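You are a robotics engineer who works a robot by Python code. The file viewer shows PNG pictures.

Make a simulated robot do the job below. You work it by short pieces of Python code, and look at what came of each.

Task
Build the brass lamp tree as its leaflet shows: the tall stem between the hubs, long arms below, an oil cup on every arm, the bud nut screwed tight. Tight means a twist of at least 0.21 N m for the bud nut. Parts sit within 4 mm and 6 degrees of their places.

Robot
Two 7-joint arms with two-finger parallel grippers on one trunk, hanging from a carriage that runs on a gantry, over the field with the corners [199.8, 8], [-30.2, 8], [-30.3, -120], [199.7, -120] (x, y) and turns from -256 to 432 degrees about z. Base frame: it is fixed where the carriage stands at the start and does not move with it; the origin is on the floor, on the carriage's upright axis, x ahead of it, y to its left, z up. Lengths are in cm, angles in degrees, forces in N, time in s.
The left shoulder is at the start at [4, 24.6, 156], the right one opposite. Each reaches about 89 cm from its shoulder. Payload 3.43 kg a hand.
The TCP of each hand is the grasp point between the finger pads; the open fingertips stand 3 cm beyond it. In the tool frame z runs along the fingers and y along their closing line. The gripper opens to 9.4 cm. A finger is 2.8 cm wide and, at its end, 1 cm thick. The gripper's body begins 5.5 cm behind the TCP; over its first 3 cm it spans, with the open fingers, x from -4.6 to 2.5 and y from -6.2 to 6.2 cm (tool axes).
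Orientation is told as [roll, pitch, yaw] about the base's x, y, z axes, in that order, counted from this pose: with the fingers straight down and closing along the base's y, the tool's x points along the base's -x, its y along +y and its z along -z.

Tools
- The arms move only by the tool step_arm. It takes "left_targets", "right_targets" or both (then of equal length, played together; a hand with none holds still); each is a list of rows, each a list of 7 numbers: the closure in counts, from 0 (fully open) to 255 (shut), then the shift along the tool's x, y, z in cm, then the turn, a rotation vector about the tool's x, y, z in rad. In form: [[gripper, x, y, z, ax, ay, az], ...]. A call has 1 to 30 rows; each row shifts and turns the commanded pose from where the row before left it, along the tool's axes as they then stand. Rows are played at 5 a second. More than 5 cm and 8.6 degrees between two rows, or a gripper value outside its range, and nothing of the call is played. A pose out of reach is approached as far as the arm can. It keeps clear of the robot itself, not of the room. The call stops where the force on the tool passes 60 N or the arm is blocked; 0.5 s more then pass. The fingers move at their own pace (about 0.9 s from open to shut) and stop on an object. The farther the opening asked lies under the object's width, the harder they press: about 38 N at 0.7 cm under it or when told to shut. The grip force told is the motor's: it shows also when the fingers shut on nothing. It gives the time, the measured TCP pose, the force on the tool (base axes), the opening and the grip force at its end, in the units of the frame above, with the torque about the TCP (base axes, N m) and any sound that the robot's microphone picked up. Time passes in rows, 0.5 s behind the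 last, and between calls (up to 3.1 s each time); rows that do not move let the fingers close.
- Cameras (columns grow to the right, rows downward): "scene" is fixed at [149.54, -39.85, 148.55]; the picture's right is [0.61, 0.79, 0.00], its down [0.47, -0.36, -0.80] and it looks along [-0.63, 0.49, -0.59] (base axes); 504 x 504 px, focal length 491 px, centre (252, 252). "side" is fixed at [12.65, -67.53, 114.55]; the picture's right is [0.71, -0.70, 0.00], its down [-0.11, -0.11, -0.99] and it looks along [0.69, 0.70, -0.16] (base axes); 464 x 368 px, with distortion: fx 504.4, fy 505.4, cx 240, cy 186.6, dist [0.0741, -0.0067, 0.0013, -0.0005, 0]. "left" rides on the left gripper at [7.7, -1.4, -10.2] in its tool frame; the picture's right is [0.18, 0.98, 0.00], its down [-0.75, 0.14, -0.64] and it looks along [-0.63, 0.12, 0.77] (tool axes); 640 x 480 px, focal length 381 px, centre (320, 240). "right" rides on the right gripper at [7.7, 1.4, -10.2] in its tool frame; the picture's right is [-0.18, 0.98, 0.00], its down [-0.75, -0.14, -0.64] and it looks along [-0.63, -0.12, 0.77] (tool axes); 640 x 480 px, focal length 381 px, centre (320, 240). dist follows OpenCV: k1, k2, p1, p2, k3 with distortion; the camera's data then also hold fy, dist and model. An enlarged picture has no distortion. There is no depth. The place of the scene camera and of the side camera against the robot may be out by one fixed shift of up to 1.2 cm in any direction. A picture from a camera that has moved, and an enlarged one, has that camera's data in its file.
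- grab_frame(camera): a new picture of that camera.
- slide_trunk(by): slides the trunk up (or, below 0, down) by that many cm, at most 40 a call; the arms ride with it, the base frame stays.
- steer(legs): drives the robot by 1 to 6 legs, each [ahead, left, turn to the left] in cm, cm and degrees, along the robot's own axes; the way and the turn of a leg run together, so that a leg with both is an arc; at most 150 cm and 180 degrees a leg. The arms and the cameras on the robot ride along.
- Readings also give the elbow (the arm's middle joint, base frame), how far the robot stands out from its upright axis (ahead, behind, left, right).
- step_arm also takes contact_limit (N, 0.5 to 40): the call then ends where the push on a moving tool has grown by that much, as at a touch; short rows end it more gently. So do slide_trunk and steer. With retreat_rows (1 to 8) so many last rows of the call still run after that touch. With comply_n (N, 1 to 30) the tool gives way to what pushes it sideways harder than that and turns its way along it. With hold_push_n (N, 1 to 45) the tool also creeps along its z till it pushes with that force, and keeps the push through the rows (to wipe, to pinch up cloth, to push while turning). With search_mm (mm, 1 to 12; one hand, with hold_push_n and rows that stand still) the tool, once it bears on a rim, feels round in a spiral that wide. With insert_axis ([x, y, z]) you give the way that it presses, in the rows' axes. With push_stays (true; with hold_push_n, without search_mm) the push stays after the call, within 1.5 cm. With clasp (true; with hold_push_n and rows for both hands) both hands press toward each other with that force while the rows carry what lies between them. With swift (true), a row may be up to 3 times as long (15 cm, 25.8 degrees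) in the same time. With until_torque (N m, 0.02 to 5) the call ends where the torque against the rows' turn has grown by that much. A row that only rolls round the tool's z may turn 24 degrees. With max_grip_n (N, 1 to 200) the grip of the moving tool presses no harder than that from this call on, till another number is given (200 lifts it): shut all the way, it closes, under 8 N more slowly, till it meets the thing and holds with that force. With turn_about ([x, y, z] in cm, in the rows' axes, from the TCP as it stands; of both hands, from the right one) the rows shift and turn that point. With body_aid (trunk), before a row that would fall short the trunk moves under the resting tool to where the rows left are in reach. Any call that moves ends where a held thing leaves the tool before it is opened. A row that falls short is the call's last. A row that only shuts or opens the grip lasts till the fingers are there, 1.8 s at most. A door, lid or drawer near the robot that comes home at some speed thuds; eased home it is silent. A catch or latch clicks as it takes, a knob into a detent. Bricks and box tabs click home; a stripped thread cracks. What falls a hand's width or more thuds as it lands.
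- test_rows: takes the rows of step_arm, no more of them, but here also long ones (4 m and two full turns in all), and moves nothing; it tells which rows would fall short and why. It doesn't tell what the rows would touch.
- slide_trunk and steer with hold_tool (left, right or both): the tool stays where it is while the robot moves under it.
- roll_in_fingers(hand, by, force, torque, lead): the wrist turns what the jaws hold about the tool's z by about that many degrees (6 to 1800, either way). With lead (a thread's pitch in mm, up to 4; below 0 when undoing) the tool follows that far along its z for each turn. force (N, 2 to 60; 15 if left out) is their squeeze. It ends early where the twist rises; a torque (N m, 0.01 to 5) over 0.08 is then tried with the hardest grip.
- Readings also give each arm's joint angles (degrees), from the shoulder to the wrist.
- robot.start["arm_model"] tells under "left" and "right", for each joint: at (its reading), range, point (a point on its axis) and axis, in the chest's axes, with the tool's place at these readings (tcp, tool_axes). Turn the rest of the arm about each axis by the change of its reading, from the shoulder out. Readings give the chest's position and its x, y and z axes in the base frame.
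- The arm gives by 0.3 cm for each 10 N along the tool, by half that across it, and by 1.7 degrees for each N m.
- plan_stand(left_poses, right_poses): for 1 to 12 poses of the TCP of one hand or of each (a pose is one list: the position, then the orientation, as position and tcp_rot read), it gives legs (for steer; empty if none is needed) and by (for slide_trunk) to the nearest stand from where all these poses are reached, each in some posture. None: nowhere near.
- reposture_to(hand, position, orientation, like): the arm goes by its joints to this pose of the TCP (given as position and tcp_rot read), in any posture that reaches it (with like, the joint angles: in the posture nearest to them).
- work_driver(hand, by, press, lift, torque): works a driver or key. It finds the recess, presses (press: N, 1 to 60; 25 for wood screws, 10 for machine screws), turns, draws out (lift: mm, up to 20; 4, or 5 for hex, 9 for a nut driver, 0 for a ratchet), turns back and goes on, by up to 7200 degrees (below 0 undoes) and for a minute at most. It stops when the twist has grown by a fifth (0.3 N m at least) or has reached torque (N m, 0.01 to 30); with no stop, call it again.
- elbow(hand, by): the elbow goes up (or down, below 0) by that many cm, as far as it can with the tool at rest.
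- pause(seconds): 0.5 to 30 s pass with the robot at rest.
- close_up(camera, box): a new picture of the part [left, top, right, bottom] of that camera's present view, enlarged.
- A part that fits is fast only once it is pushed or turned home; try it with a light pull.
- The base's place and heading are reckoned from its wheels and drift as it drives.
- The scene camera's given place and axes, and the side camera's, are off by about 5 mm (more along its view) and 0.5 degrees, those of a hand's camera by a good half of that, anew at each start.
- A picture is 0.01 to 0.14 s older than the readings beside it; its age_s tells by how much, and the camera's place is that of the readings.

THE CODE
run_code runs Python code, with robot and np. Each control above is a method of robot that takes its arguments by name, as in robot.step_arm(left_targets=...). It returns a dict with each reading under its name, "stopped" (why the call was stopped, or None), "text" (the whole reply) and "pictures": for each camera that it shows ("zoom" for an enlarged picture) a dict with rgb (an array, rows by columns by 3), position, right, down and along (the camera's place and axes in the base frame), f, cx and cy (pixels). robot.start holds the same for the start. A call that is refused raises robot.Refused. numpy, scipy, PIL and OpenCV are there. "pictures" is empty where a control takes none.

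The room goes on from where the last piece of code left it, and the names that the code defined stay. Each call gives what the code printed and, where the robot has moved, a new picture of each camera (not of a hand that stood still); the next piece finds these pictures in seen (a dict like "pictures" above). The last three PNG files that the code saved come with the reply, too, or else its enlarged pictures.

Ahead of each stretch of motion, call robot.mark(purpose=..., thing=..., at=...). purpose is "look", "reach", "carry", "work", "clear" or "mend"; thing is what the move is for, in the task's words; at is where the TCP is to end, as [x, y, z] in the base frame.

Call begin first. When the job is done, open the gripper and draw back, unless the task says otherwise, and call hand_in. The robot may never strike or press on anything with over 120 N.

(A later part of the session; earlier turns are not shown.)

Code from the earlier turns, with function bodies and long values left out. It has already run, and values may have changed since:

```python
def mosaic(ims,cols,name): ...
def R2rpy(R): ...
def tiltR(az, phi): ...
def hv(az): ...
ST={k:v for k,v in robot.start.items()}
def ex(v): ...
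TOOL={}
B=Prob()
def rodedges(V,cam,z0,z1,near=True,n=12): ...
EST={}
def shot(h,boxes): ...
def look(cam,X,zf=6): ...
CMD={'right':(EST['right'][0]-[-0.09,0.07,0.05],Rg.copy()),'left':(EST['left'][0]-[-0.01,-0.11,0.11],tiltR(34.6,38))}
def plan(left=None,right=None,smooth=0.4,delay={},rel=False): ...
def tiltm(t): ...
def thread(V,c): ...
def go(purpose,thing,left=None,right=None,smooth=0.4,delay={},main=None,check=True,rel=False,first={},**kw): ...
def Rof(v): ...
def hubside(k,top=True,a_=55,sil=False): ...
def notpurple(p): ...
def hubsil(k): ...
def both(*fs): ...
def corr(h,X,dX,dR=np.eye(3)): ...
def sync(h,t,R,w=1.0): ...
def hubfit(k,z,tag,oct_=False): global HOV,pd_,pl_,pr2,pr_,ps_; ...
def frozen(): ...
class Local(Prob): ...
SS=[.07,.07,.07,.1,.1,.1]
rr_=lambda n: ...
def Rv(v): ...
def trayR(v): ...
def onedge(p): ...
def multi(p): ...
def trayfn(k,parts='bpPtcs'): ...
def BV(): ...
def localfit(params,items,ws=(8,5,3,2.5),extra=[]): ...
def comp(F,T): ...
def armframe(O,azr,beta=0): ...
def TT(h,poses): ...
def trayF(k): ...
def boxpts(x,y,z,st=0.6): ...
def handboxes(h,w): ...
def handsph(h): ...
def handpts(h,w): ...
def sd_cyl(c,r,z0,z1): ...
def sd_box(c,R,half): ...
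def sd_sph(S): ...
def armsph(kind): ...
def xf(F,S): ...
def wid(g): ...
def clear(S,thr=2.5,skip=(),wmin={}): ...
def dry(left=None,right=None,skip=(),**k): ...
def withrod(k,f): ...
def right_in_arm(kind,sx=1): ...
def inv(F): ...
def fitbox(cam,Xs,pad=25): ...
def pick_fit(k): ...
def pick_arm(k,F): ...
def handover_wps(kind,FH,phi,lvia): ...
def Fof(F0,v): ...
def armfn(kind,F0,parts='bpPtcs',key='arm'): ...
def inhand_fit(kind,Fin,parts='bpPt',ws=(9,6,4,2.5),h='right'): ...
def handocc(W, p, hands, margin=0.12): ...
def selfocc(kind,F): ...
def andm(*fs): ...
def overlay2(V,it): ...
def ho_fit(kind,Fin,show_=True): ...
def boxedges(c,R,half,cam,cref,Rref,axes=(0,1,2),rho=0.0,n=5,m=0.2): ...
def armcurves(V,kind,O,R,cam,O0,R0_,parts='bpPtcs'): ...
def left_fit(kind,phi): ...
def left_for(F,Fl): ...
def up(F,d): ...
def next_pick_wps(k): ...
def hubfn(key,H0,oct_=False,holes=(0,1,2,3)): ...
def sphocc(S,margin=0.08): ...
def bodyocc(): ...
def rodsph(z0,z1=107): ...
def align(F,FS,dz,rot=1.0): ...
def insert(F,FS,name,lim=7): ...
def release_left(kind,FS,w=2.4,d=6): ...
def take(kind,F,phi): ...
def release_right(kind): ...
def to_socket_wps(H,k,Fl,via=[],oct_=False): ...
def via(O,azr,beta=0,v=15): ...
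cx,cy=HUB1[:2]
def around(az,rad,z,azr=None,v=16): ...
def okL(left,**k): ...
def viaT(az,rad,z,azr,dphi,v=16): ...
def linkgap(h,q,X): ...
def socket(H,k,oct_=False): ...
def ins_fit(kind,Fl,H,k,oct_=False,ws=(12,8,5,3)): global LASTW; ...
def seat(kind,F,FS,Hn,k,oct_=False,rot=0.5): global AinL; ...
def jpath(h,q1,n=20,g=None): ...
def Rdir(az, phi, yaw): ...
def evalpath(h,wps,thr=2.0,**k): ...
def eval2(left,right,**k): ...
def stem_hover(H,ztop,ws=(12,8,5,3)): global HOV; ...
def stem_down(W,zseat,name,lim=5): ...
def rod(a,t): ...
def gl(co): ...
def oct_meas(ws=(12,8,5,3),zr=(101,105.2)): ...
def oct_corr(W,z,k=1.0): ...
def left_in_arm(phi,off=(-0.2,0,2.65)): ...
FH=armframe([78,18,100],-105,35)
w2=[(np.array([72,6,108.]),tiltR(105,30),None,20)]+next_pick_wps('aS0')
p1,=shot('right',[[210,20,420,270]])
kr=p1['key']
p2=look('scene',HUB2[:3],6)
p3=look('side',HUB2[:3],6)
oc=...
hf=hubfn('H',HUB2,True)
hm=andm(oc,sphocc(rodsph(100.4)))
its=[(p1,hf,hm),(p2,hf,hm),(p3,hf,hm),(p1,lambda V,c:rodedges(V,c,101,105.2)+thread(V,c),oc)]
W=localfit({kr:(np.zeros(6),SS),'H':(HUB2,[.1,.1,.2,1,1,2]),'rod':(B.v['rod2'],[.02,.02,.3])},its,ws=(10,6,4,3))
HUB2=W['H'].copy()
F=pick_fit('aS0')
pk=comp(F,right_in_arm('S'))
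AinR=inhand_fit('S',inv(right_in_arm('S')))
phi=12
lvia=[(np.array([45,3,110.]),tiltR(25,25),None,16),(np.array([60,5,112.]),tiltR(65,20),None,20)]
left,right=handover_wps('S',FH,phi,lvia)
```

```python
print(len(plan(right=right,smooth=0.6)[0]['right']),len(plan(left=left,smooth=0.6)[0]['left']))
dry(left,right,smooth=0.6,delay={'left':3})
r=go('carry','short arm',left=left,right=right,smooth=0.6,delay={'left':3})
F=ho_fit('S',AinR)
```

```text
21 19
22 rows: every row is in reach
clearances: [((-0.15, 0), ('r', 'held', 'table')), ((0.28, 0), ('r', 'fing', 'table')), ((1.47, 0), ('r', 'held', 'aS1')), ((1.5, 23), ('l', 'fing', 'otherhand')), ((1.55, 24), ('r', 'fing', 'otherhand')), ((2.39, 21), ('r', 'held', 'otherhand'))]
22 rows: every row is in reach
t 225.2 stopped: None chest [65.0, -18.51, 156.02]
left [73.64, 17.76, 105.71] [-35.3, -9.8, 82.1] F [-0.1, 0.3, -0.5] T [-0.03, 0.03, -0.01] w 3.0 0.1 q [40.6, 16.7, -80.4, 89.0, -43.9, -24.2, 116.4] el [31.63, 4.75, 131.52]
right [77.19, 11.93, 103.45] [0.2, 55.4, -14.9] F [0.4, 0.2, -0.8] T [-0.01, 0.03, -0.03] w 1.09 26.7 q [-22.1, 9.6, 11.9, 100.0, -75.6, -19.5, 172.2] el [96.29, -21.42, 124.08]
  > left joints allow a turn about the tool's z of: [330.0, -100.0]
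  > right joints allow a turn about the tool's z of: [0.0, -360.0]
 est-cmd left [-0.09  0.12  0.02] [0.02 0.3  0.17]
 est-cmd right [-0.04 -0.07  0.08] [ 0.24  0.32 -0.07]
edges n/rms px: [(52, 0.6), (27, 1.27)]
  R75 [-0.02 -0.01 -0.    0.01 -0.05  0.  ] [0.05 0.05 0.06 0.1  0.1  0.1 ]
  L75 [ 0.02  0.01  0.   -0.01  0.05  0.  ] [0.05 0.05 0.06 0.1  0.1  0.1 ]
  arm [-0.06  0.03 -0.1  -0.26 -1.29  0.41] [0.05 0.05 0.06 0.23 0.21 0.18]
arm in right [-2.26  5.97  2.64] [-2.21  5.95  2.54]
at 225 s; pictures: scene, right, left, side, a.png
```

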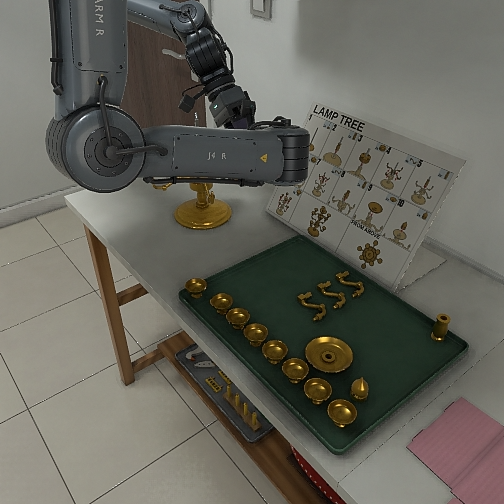

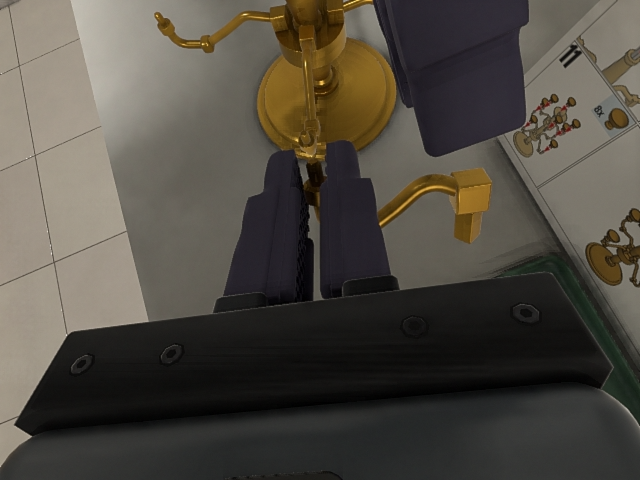

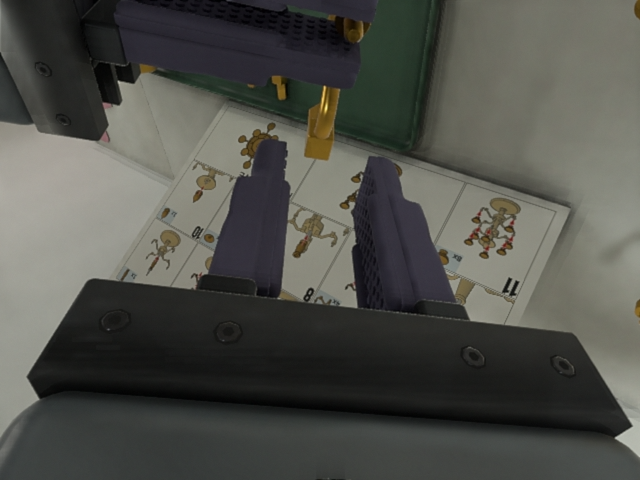

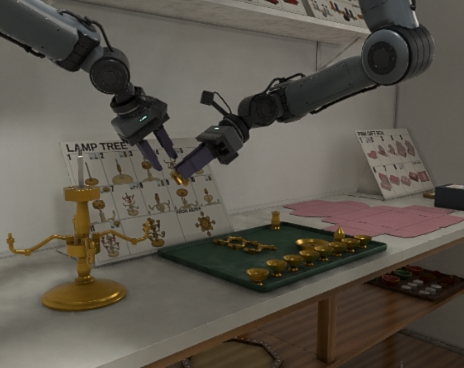

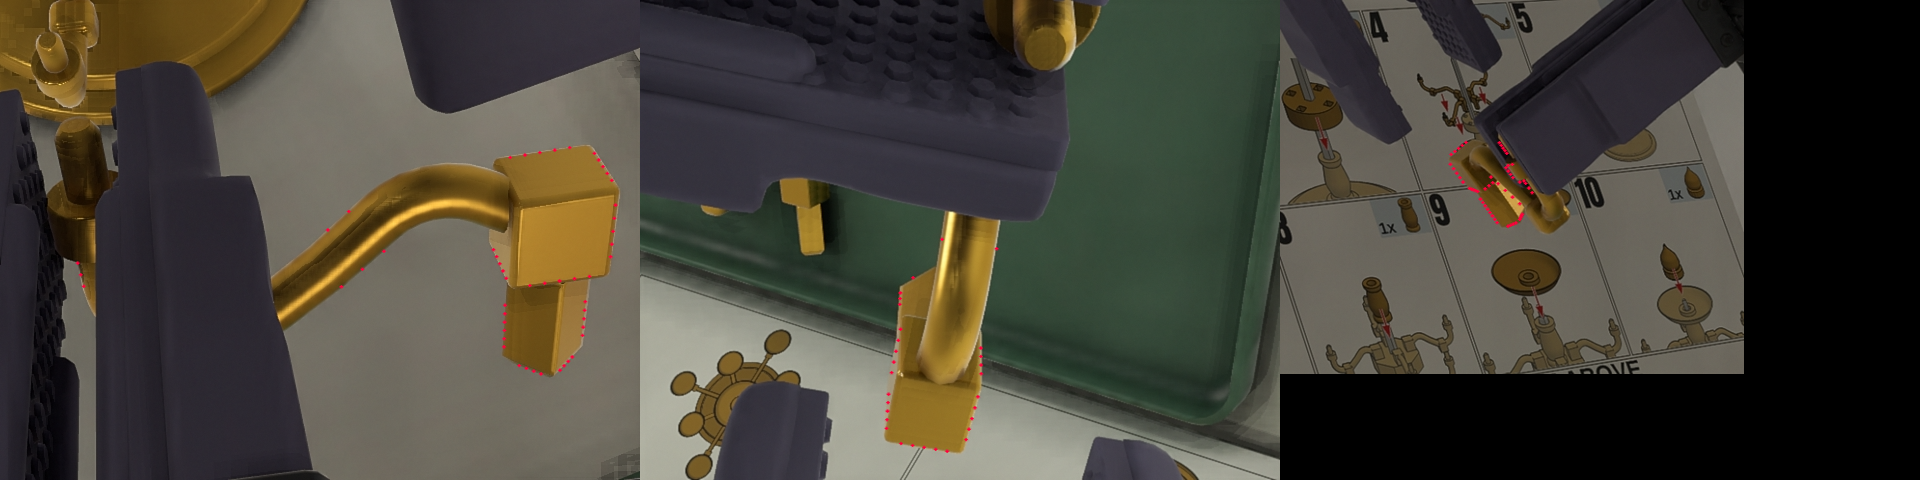

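```python
hl=comp(F,left_in_arm(phi));dry(left=[(hl[0]-0.08*hl[1][:,2],hl[1],None,5)],rel=True)
AinL=take('S',F,phi)
```

```text
6 rows: every row is in reach
clearances: [((1.33, 5), ('l', 'fing', 'otherhand'))]
t 226.7 stopped: None chest [65.01, -18.51, 156.02]
left [75.99, 17.53, 102.89] [-35.9, -11.0, 82.2] F [-0.4, -0.3, 0.0] T [0.02, -0.01, 0.06] w 3.0 0.1 q [38.5, 13.1, -82.1, 82.7, -38.5, -23.3, 111.2] el [33.63, 4.89, 130.04]
  > left joints allow a turn about the tool's z of: [330.0, -110.0]
 est-cmd left [ 0.1  -0.04 -0.03] [-0.02  0.56  0.43]
t 227.5 stopped: None chest [65.0, -18.51, 156.02]
left [75.98, 17.53, 102.89] [-35.9, -11.0, 81.7] F [0.0, 0.3, 0.3] T [-0.02, 0.02, -0.04] w 1.11 38.2 q [38.7, 13.0, -82.2, 82.5, -38.9, -22.9, 110.9] el [33.72, 4.83, 129.93]
  > left joints allow a turn about the tool's z of: [330.0, -110.0]
 est-cmd left [ 0.1   0.06 -0.06] [-0.02  0.61 -0.07]
t 227.5 stopped: None chest [65.0, -18.51, 156.02]
right [77.2, 11.95, 103.45] [0.3, 55.4, -14.8] F [0.0, 0.1, -0.1] T [-0.02, 0.05, 0.02] w 1.07 26.9 q [-22.0, 9.6, 11.9, 100.0, -75.5, -19.4, 172.2] el [96.29, -21.42, 124.08]
  > left joints allow a turn about the tool's z of: [330.0, -110.0]
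6 rows: every row is in reach
t 229.6 stopped: None chest [65.0, -18.51, 155.95]
right [80.02, 11.22, 105.43] [14.3, 53.9, 2.3] F [-0.4, 1.0, 0.6] T [-0.02, 0.02, 0.02] w 2.75 0.1 q [-25.5, 18.9, 9.6, 105.8, -72.1, -12.3, 168.9] el [101.64, -22.26, 125.75]
  > right joints allow a turn about the tool's z of: [0.0, -360.0]
 est-cmd right [-0.08  0.    0.1 ] [ 0.15  0.12 -0.08]
edges n/rms px: [(56, 0.86), (20, 0.38), (15, 1.67)]
  R78 [ 0.03  0.01 -0.05 -0.01 -0.05 -0.03] [0.05 0.05 0.06 0.1  0.1  0.1 ]
  L78 [-0.03 -0.01  0.05  0.    0.04  0.02] [0.05 0.05 0.06 0.1  0.1  0.1 ]
  arm [-0.06  0.18  0.07 -0.57  0.7  -0.28] [0.05 0.05 0.06 0.17 0.26 0.14]
arm in left [-0.17  0.05  3.64] nominal [ 0.01 -0.    3.66] turn [-0.51  0.78 -0.06]
at 230 s; pictures: scene, right, left, side, a.png
```

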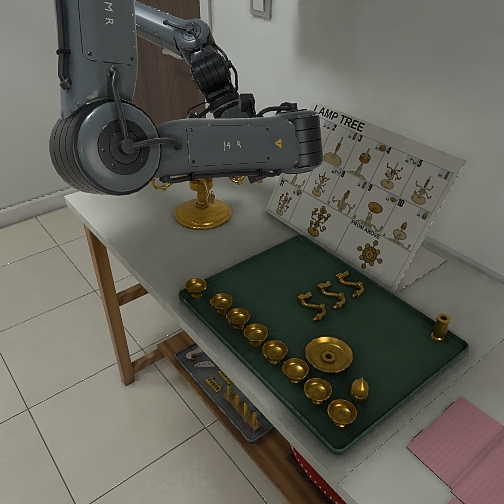

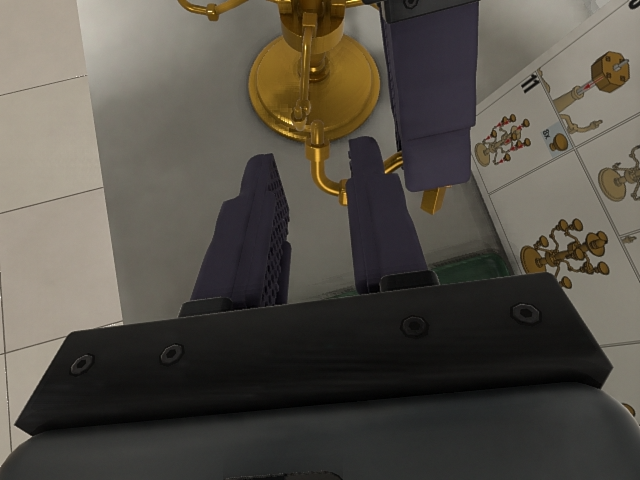

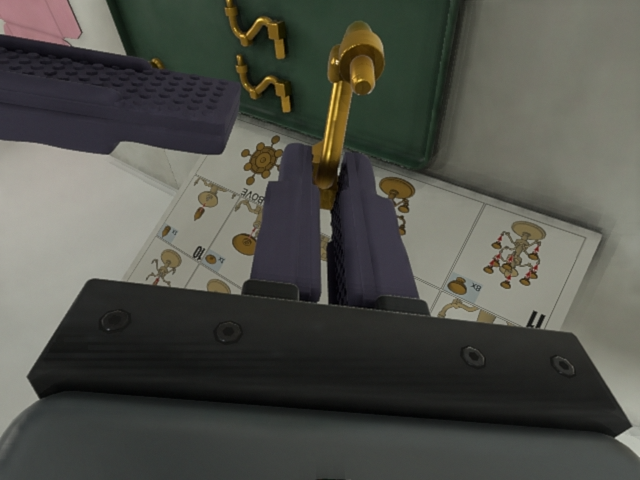

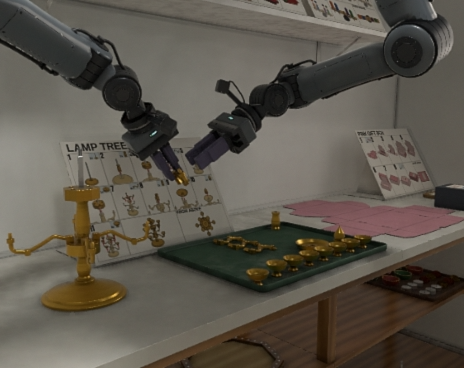

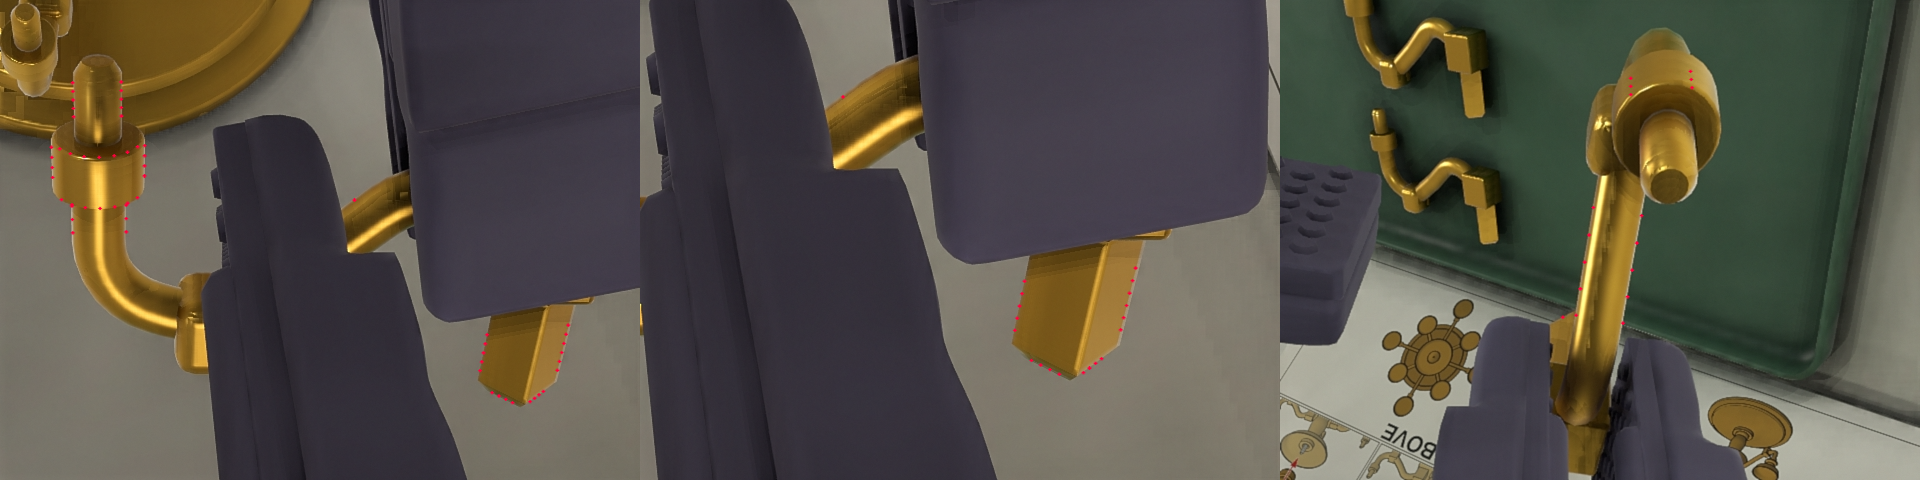

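```python
def sockS(H,k,vs):
    FS=socket(H,k,True);hov=left_for(up(FS,[0,0,2.45]+0.2*FS[1][:,0]),AinL)
    return vs+[(hov[0]+2.5*FS[1][:,0]+[0,0,2],hov[1],None,12),(hov[0],hov[1],None,5)]
pr0,Rr0=CMD['right']
def right_next(k): return [(pr0-4*Rr0[:,2],Rr0@ex([0,0,-12]),None,12)]+next_pick_wps(k)
C={1:[[via([72,21,104],-150,20),via([62,24,106],-205,5)],[via([70,21,104],-160,15),via([60,24,105],-215,0)]],
   3:[[via([68,13,103],-85,15)],[via([70,14,103],-95,25),via([62,11,104],-72,8)]],
   0:[[via([72,15,102],-75,25),via([66,17,103],-30,10)],[via([72,15,102],-75,10),via([66,17,103],-30,0)],[via([70,13,102],-60,20),via([65,16,104],-15,8)]],
   2:[[via([68,11,104],-115,20),via([56,9,105],-140,5)]]}
for k in C:
    for vs in C[k]:
        print(k,eval2(sockS(HUB2,k,vs),right_next('aS1'),smooth=0.6,delay={'left':2}))
```

```text
1 (26, [((0.64, 28), ('l', 'held', 'hub2')), ((0.9, 28), ('l', 'fing', 'rod')), ((1.09, 28), ('l', 'held', 'rod')), ((2.24, 28), ('r', 'fing', 'aS1'))])
1 (26, [((0.64, 28), ('l', 'held', 'hub2')), ((0.9, 28), ('l', 'fing', 'rod')), ((1.09, 28), ('l', 'held', 'rod')), ((2.24, 28), ('r', 'fing', 'aS1'))])
3 (20, [((0.64, 22), ('l', 'held', 'hub2')), ((0.93, 15), ('l', 'fing', 'rod')), ((1.11, 15), ('l', 'held', 'rod')), ((2.24, 22), ('r', 'fing', 'aS1'))])
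3 (20, [((0.64, 22), ('l', 'held', 'hub2')), ((0.93, 16), ('l', 'fing', 'rod')), ((1.11, 16), ('l', 'held', 'rod')), ((2.24, 22), ('r', 'fing', 'aS1'))])
0 (25, [((0.64, 27), ('l', 'held', 'hub2')), ((0.91, 27), ('l', 'fing', 'rod')), ((1.09, 27), ('l', 'held', 'rod')), ((2.24, 27), ('r', 'fing', 'aS1'))])
0 (25, [((0.64, 27), ('l', 'held', 'hub2')), ((0.91, 27), ('l', 'fing', 'rod')), ((1.09, 27), ('l', 'held', 'rod')), ((2.24, 27), ('r', 'fing', 'aS1'))])
0 (25, [((0.64, 27), ('l', 'held', 'hub2')), ((0.91, 27), ('l', 'fing', 'rod')), ((1.09, 27), ('l', 'held', 'rod')), ((2.24, 27), ('r', 'fing', 'aS1'))])
2 (20, [((0.64, 22), ('l', 'held', 'hub2')), ((0.92, 19), ('l', 'fing', 'rod')), ((1.11, 19), ('l', 'held', 'rod')), ((2.24, 22), ('r', 'fing', 'aS1'))])
at 230 s; pictures: scene, side
```

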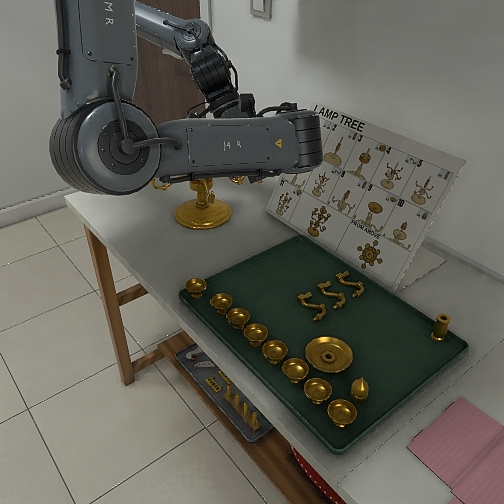

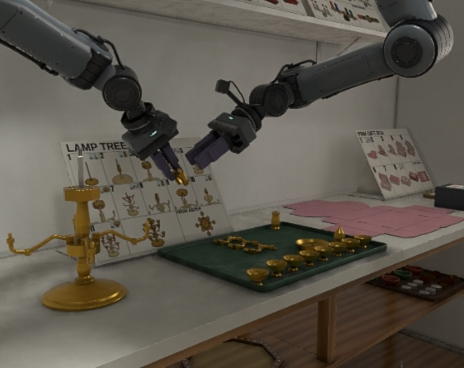

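```python
left=sockS(HUB2,1,C[1][0]);right=right_next('aS1')
dry(left,right,smooth=0.6,delay={'left':2})
r=go('carry','short arm',left=left,right=right,smooth=0.6,delay={'left':2},main='left')
F,FS,Hn=ins_fit('S',AinL,HUB2,1,True)
```

```text
26 rows: every row is in reach
clearances: [((0.64, 28), ('l', 'held', 'hub2')), ((0.9, 28), ('l', 'fing', 'rod')), ((1.09, 28), ('l', 'held', 'rod')), ((1.64, 0), ('r', 'fing', 'otherhand')), ((1.68, 0), ('l', 'fing', 'otherhand')), ((2.24, 28), ('r', 'fing', 'aS1'))]
26 rows: every row is in reach
t 235.3 stopped: None chest [65.0, -18.51, 155.98]
left [55.02, 20.03, 106.15] [-1.0, -12.9, -64.9] F [0.1, 0.1, -0.6] T [-0.02, 0.01, -0.01] w 1.11 38.4 q [75.7, 16.5, -114.2, 86.2, -61.9, 0.9, 0.0] el [30.54, 14.75, 146.77]
right [103.27, 12.47, 86.74] [-0.1, -0.2, 90.4] F [0.0, -0.5, 0.6] T [0.0, -0.02, 0.01] w 2.75 0.0 q [-3.1, 45.7, -33.7, 75.1, -42.7, -34.2, 77.0] el [112.09, -9.56, 131.0]
  > left joints allow a turn about the tool's z of: [190.0, -180.0]
  > right joints allow a turn about the tool's z of: [220.0, -300.0]
 est-cmd left [ 0.12 -0.12  0.1 ] [-0.29  0.38  0.37]
 est-cmd right [-0.13 -0.03  0.15] [ 0.24  0.2  -0.09]
edges n/rms px: [(60, 1.31), (32, 1.57), (136, 1.06), (132, 0.94), (10, 0.75), (66, 0.86), (19, 1.6)]
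  L79 [-0.04  0.07  0.05 -0.02 -0.02 -0.31] [0.01 0.02 0.02 0.1  0.1  0.1 ]
  arm [-0.05  0.02  0.02 -0.16 -0.05 -0.35] [0.01 0.01 0.01 0.18 0.18 0.15]
  H [ 56.33  17.1  100.13  -0.1    0.31 -19.91] [0.01 0.01 0.01 0.11 0.13 0.13]
est-cmd [ 0.07 -0.05  0.16] arm in left [-0.2   0.03  3.68]
in socket frame: O [0.09 0.02 2.58] tip [0.08 0.03 0.78] turn [ 0.2   0.29 -0.41]
at 235 s; pictures: scene, right, left, side, a.png
```

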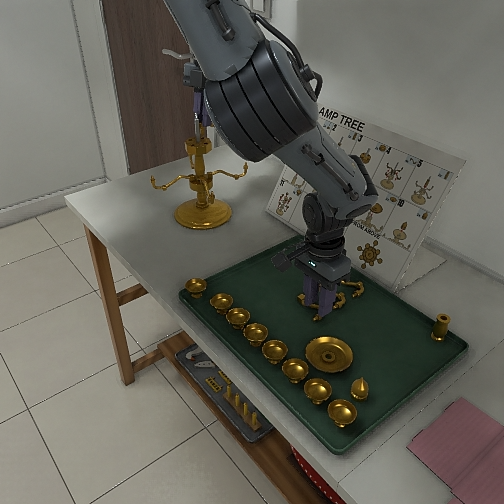

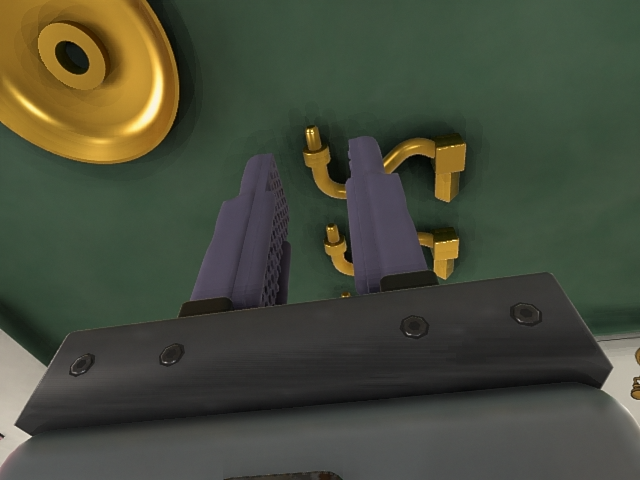

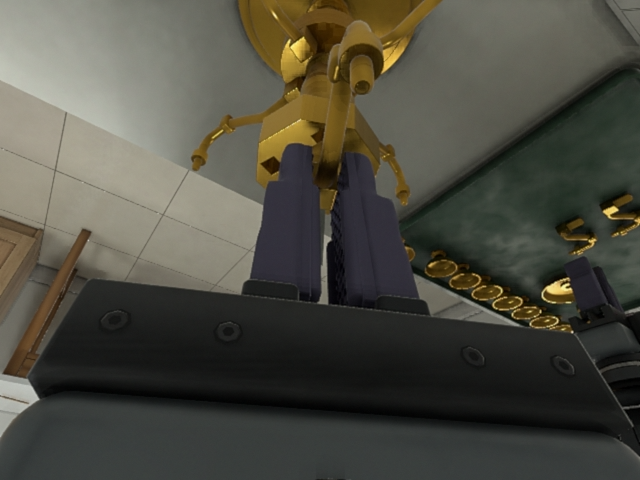

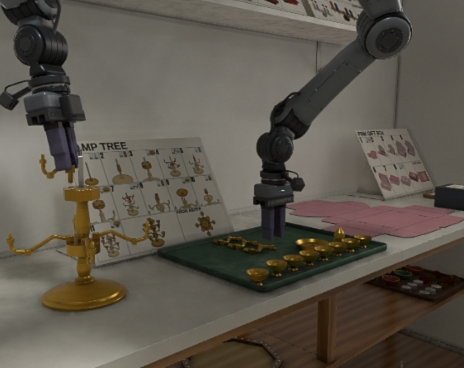

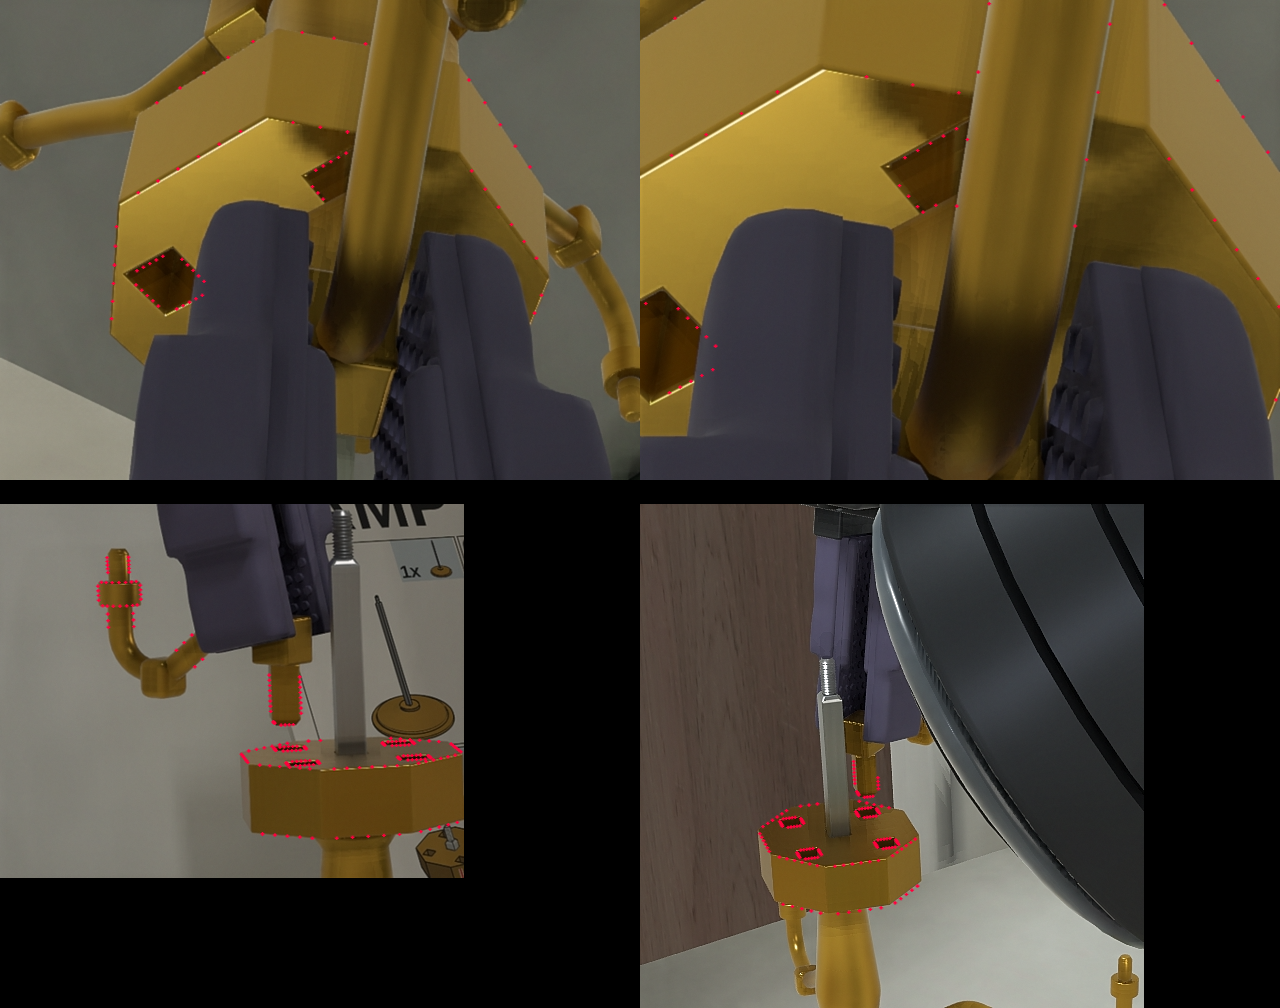

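```python
F,FS,Hn=seat('S',F,FS,Hn,1,True,0.5)
```

```text
4 rows: every row is in reach
t 236.3 stopped: None chest [64.97, -18.51, 155.93]
left [54.97, 20.11, 105.82] [-0.6, -12.5, -65.0] F [0.6, -0.6, -0.4] T [-0.03, -0.02, -0.01] w 1.11 37.7 q [76.1, 16.3, -115.6, 86.3, -60.2, 1.1, 0.3] el [30.68, 14.83, 146.77]
  > left joints allow a turn about the tool's z of: [190.0, -180.0]
 est-cmd left [0.1  0.1  0.15] [0.05 0.22 0.14]
edges n/rms px: [(48, 1.25), (22, 1.03), (136, 1.1), (124, 0.94), (7, 0.72), (66, 0.89), (20, 1.8)]
  L80 [ 0.02 -0.07  0.04  0.   -0.07 -0.16] [0.01 0.02 0.02 0.1  0.1  0.1 ]
  arm [ 0.01 -0.07  0.07 -0.25 -0.06 -0.32] [0.01 0.01 0.01 0.19 0.19 0.16]
  H [ 56.33  17.1  100.14  -0.09   0.3  -20.71] [0.01 0.01 0.01 0.12 0.13 0.14]
est-cmd [0.13 0.03 0.2 ] arm in left [-0.2   0.02  3.65]
in socket frame: O [ 0.08 -0.07  2.11] tip [ 0.08 -0.07  0.31] turn [-0.12  0.14  0.36]
t 238.6 stopped: stopped in row 8 (left hand): the force on the tool changed by as much as was asked; the commanded pose now lies on the row's line, as far along as the tool got chest [64.96, -18.51, 155.92]
left [54.95, 19.88, 103.79] [-0.7, -12.5, -65.0] F [0.3, -0.3, 0.5] T [-0.03, -0.03, 0.01] w 1.11 38.2 q [73.9, 15.4, -116.4, 83.2, -58.7, 0.7, -1.5] el [31.21, 14.6, 145.52]
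  > left joints allow a turn about the tool's z of: [190.0, -190.0]
  > stopped in row 8 (left hand): the force on the tool changed by as much as was asked; the commanded pose now lies on the row's line, as far along as the tool got
 est-cmd left [0.05 0.01 0.  ] [-0.07  0.24  0.1 ]
left to go 0.09777689088012664
edges n/rms px: [(22, 0.38), (11, 0.56), (120, 1.27), (115, 1.01), (5, 0.68), (40, 0.71), (0, 0)]
  L81 [-0.03 -0.02 -0.07 -0.02 -0.05 -0.02] [0.01 0.02 0.02 0.11 0.1  0.11]
  arm [-0.03 -0.03 -0.06  0.19  0.15 -0.03] [0.02 0.02 0.03 0.31 0.24 0.22]
  H [ 56.28  17.09 100.15   0.06   0.22 -18.58] [0.01 0.01 0.01 0.17 0.12 0.19]
est-cmd [ 0.02 -0.01 -0.07] arm in left [-0.2   0.03  3.67]
in socket frame: O [-0.01 -0.02  0.01] tip [-0.01 -0.02 -1.79] turn [ 0.09 -0.15 -1.52]
at 239 s; pictures: scene, left, side, a.png
```

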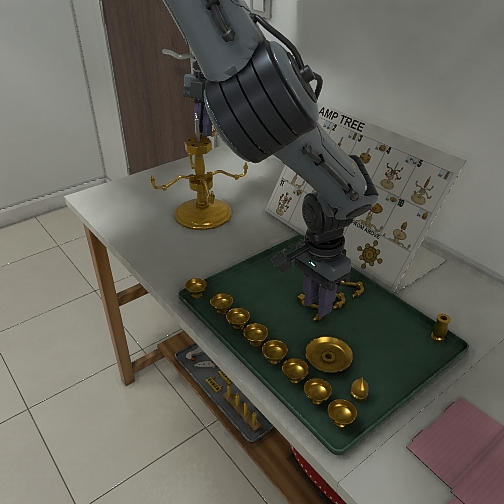

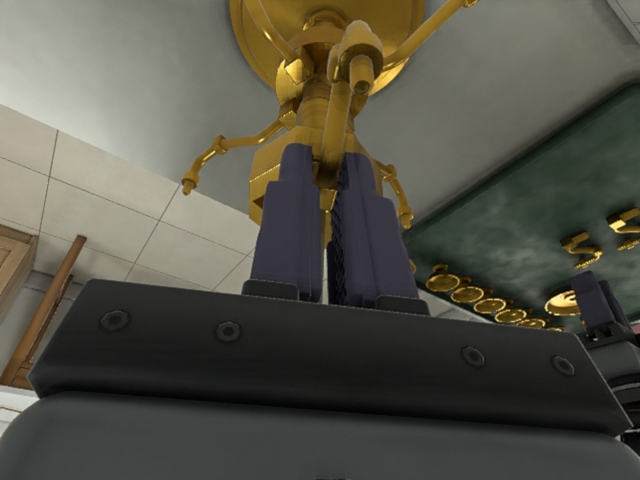

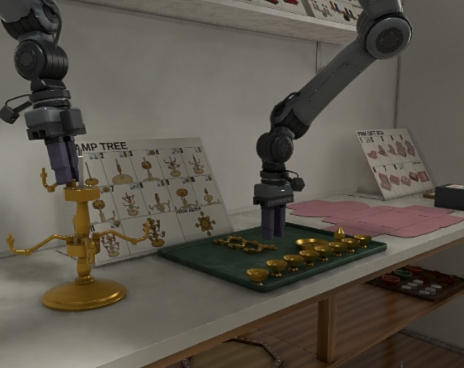

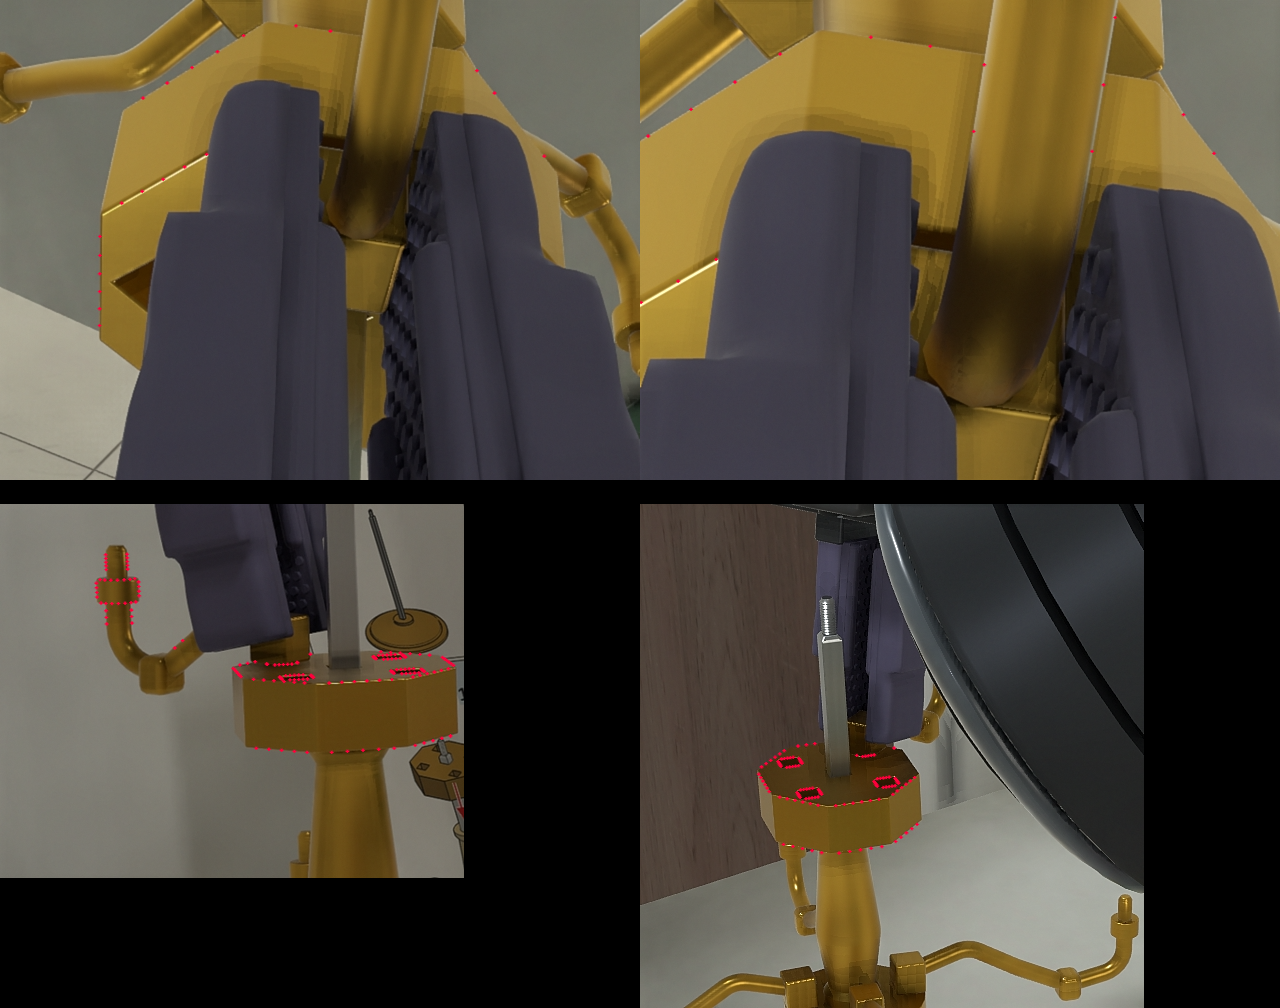

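```python
release_left('S',FS,2.0);HUB2=Hn.copy()
F=pick_fit('aS1');pick_arm('aS1',F)
AinR=inhand_fit('S',inv(right_in_arm('S')));print(AinR[0])
def lv(p,az,ph,v=18): return (np.array(p,float),tiltR(az,ph),None,v)
for lvia in ([lv([60,24,111],-30,12),lv([69,20,110],25,14)],[lv([60,25,110],-30,12),lv([68,22,109],25,14)]):
    left,right=handover_wps('S',FH,phi,lvia)
    print(len(plan(right=right,smooth=0.6)[0]['right']),len(plan(left=left,smooth=0.6)[0]['left']),eval2(left,right,smooth=0.6))
```

```text
6 rows: every row is in reach
t 240.7 stopped: None chest [64.97, -18.51, 155.93]
left [54.42, 21.04, 109.78] [-0.6, -12.5, -65.0] F [0.0, -0.9, 0.2] T [0.01, -0.01, 0.03] w 1.98 0.1 q [79.7, 18.5, -112.8, 89.9, -64.0, 2.9, 1.4] el [29.48, 14.9, 149.05]
  > left joints allow a turn about the tool's z of: [190.0, -180.0]
 est-cmd left [ 0.01 -0.04  0.12] [-0.01  0.18  0.07]
edges n/rms px: [(92, 0.88)]
  R82 [ 0.03  0.01 -0.07  0.01  0.   -0.01] [0.03 0.03 0.03 0.1  0.1  0.09]
  aS1 [97.4  14.63 80.93 -0.1  -0.48  0.53] [0.03 0.03 0.03 0.25 0.18 0.14]
est [103.28  12.46  86.64] cmd [103.37  12.48  86.55]
6 rows: every row is in reach
t 242.3 stopped: None chest [64.96, -18.51, 155.93]
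right [103.25, 12.47, 83.55] [-0.6, 0.2, 90.3] F [0.5, 0.3, -0.2] T [-0.02, 0.0, 0.01] w 2.75 0.1 q [-0.5, 42.0, -36.0, 67.1, -39.2, -32.5, 72.2] el [110.33, -8.27, 129.31]
  > right joints allow a turn about the tool's z of: [230.0, -300.0]
 est-cmd right [-0.2   0.01  0.11] [ 0.17  0.06 -0.39]
t 243.4 stopped: None chest [64.96, -18.51, 155.93]
right [103.25, 12.48, 83.55] [-0.6, 0.2, 90.3] F [-0.3, 0.4, -0.2] T [-0.03, -0.02, -0.03] w 1.08 26.8 q [-0.5, 42.0, -35.9, 67.0, -39.2, -32.5, 72.2] el [110.33, -8.27, 129.31]
  > right joints allow a turn about the tool's z of: [230.0, -300.0]
 est-cmd right [-0.2   0.02  0.11] [ 0.17  0.06 -0.39]
edges n/rms px: [(65, 1.07)]
  R84 [-0. -0. -0. -0.  0.  0.] [0. 0. 0. 0. 0. 0.]
  arm [ 0.01 -0.04  0.11 -0.79  1.24  0.83] [0.01 0.02 0.02 0.43 0.33 0.22]
[-2.16  5.96  2.49]
21 24 (24, [((1.51, 25), ('l', 'fing', 'otherhand')), ((1.55, 23), ('r', 'fing', 'otherhand')), ((1.73, 3), ('l', 'fing', 'rod')), ((2.39, 23), ('r', 'held', 'otherhand'))])
21 24 (24, [((1.52, 26), ('l', 'fing', 'otherhand')), ((1.55, 23), ('r', 'fing', 'otherhand')), ((1.98, 2), ('l', 'fing', 'rod')), ((2.39, 23), ('r', 'held', 'otherhand'))])
at 243 s; pictures: scene, right, left, side, a.png
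```

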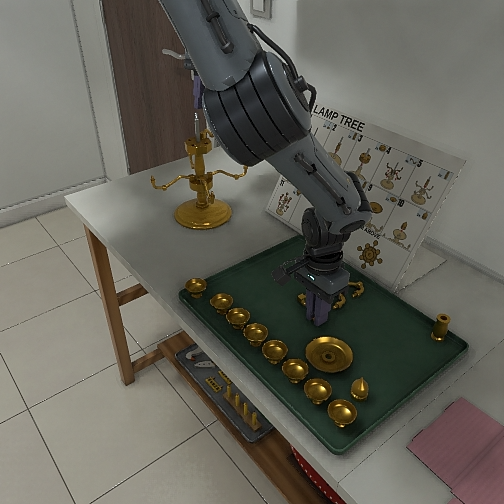

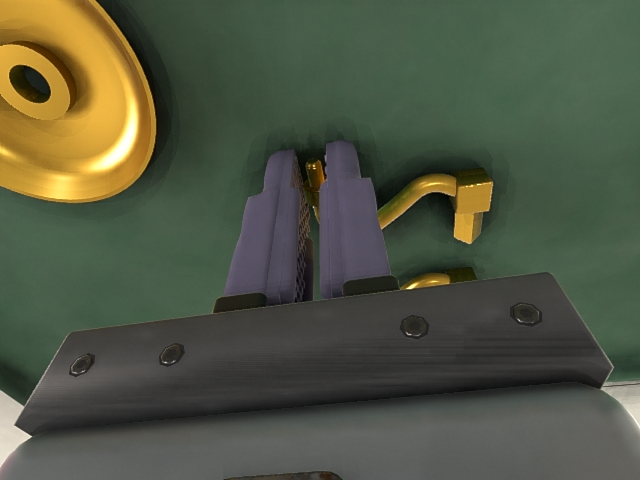

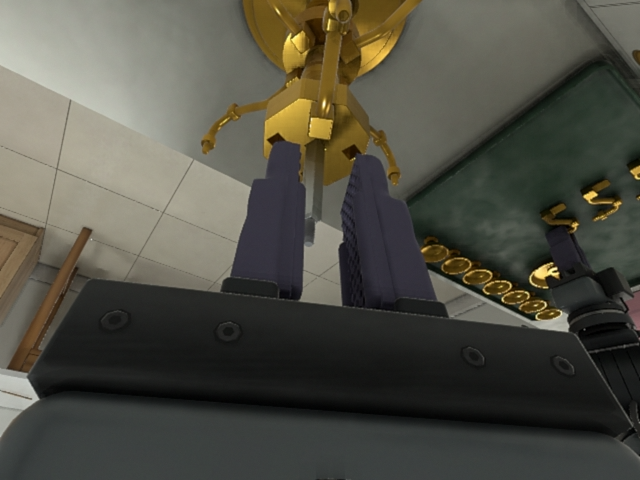

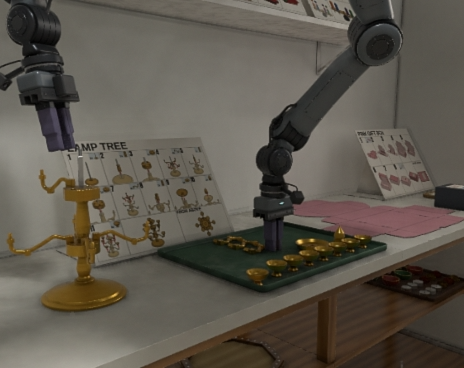

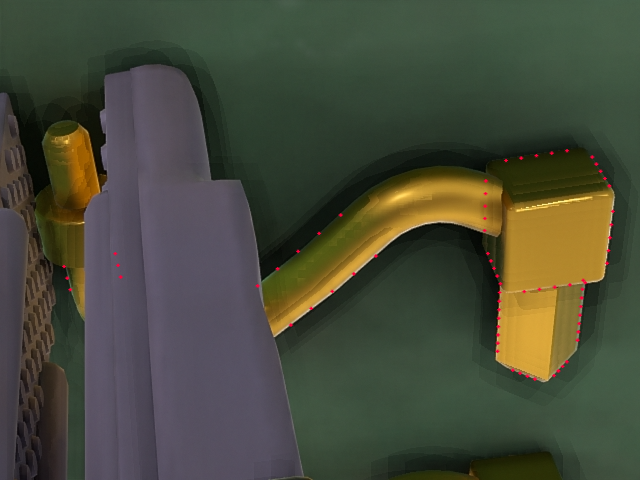

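```python
lvia=[lv([60,25,111],-30,12),lv([68,22,109.5],25,14)]
left,right=handover_wps('S',FH,phi,lvia)
dry(left,right,smooth=0.6)
r=go('carry','short arm',left=left,right=right,smooth=0.6)
F=ho_fit('S',AinR)
```

```text
24 rows: every row is in reach
clearances: [((-0.25, 0), ('r', 'held', 'table')), ((0.21, 0), ('r', 'fing', 'table')), ((1.45, 0), ('r', 'held', 'aS2')), ((1.52, 26), ('l', 'fing', 'otherhand')), ((1.55, 23), ('r', 'fing', 'otherhand')), ((1.98, 2), ('l', 'fing', 'rod')), ((2.39, 23), ('r', 'held', 'otherhand'))]
24 rows: every row is in reach
t 248.6 stopped: None chest [64.96, -18.53, 155.98]
left [73.93, 17.58, 105.53] [-35.4, -9.7, 82.3] F [-0.1, 0.0, 0.4] T [0.04, 0.02, -0.01] w 2.89 0.0 q [43.0, 16.8, -84.0, 89.0, -41.8, -22.6, 118.6] el [31.6, 6.03, 131.75]
right [77.26, 11.98, 103.51] [0.6, 55.0, -14.7] F [0.6, -0.4, -0.8] T [0.0, 0.01, 0.02] w 1.08 26.4 q [-22.2, 9.1, 12.2, 100.6, -75.7, -20.2, 172.3] el [96.19, -21.79, 123.86]
  > left joints allow a turn about the tool's z of: [330.0, -100.0]
  > right joints allow a turn about the tool's z of: [0.0, -360.0]
 est-cmd left [ 0.15 -0.07 -0.18] [-0.1   0.18  0.3 ]
 est-cmd right [-0.11 -0.03  0.16] [ 0.33 -0.1  -0.22]
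edges n/rms px: [(45, 0.61), (24, 1.16)]
  R85 [ 0.06 -0.01 -0.01  0.01 -0.06 -0.01] [0.05 0.05 0.05 0.1  0.1  0.1 ]
  L85 [-0.06  0.01  0.01 -0.01  0.06 -0.  ] [0.05 0.05 0.06 0.1  0.1  0.1 ]
  arm [ 0.01  0.03 -0.14 -0.34 -1.05  0.53] [0.05 0.05 0.06 0.22 0.22 0.17]
arm in right [-2.23  5.98  2.62] [-2.16  5.96  2.49]
at 249 s; pictures: scene, right, left, side, a.png
```

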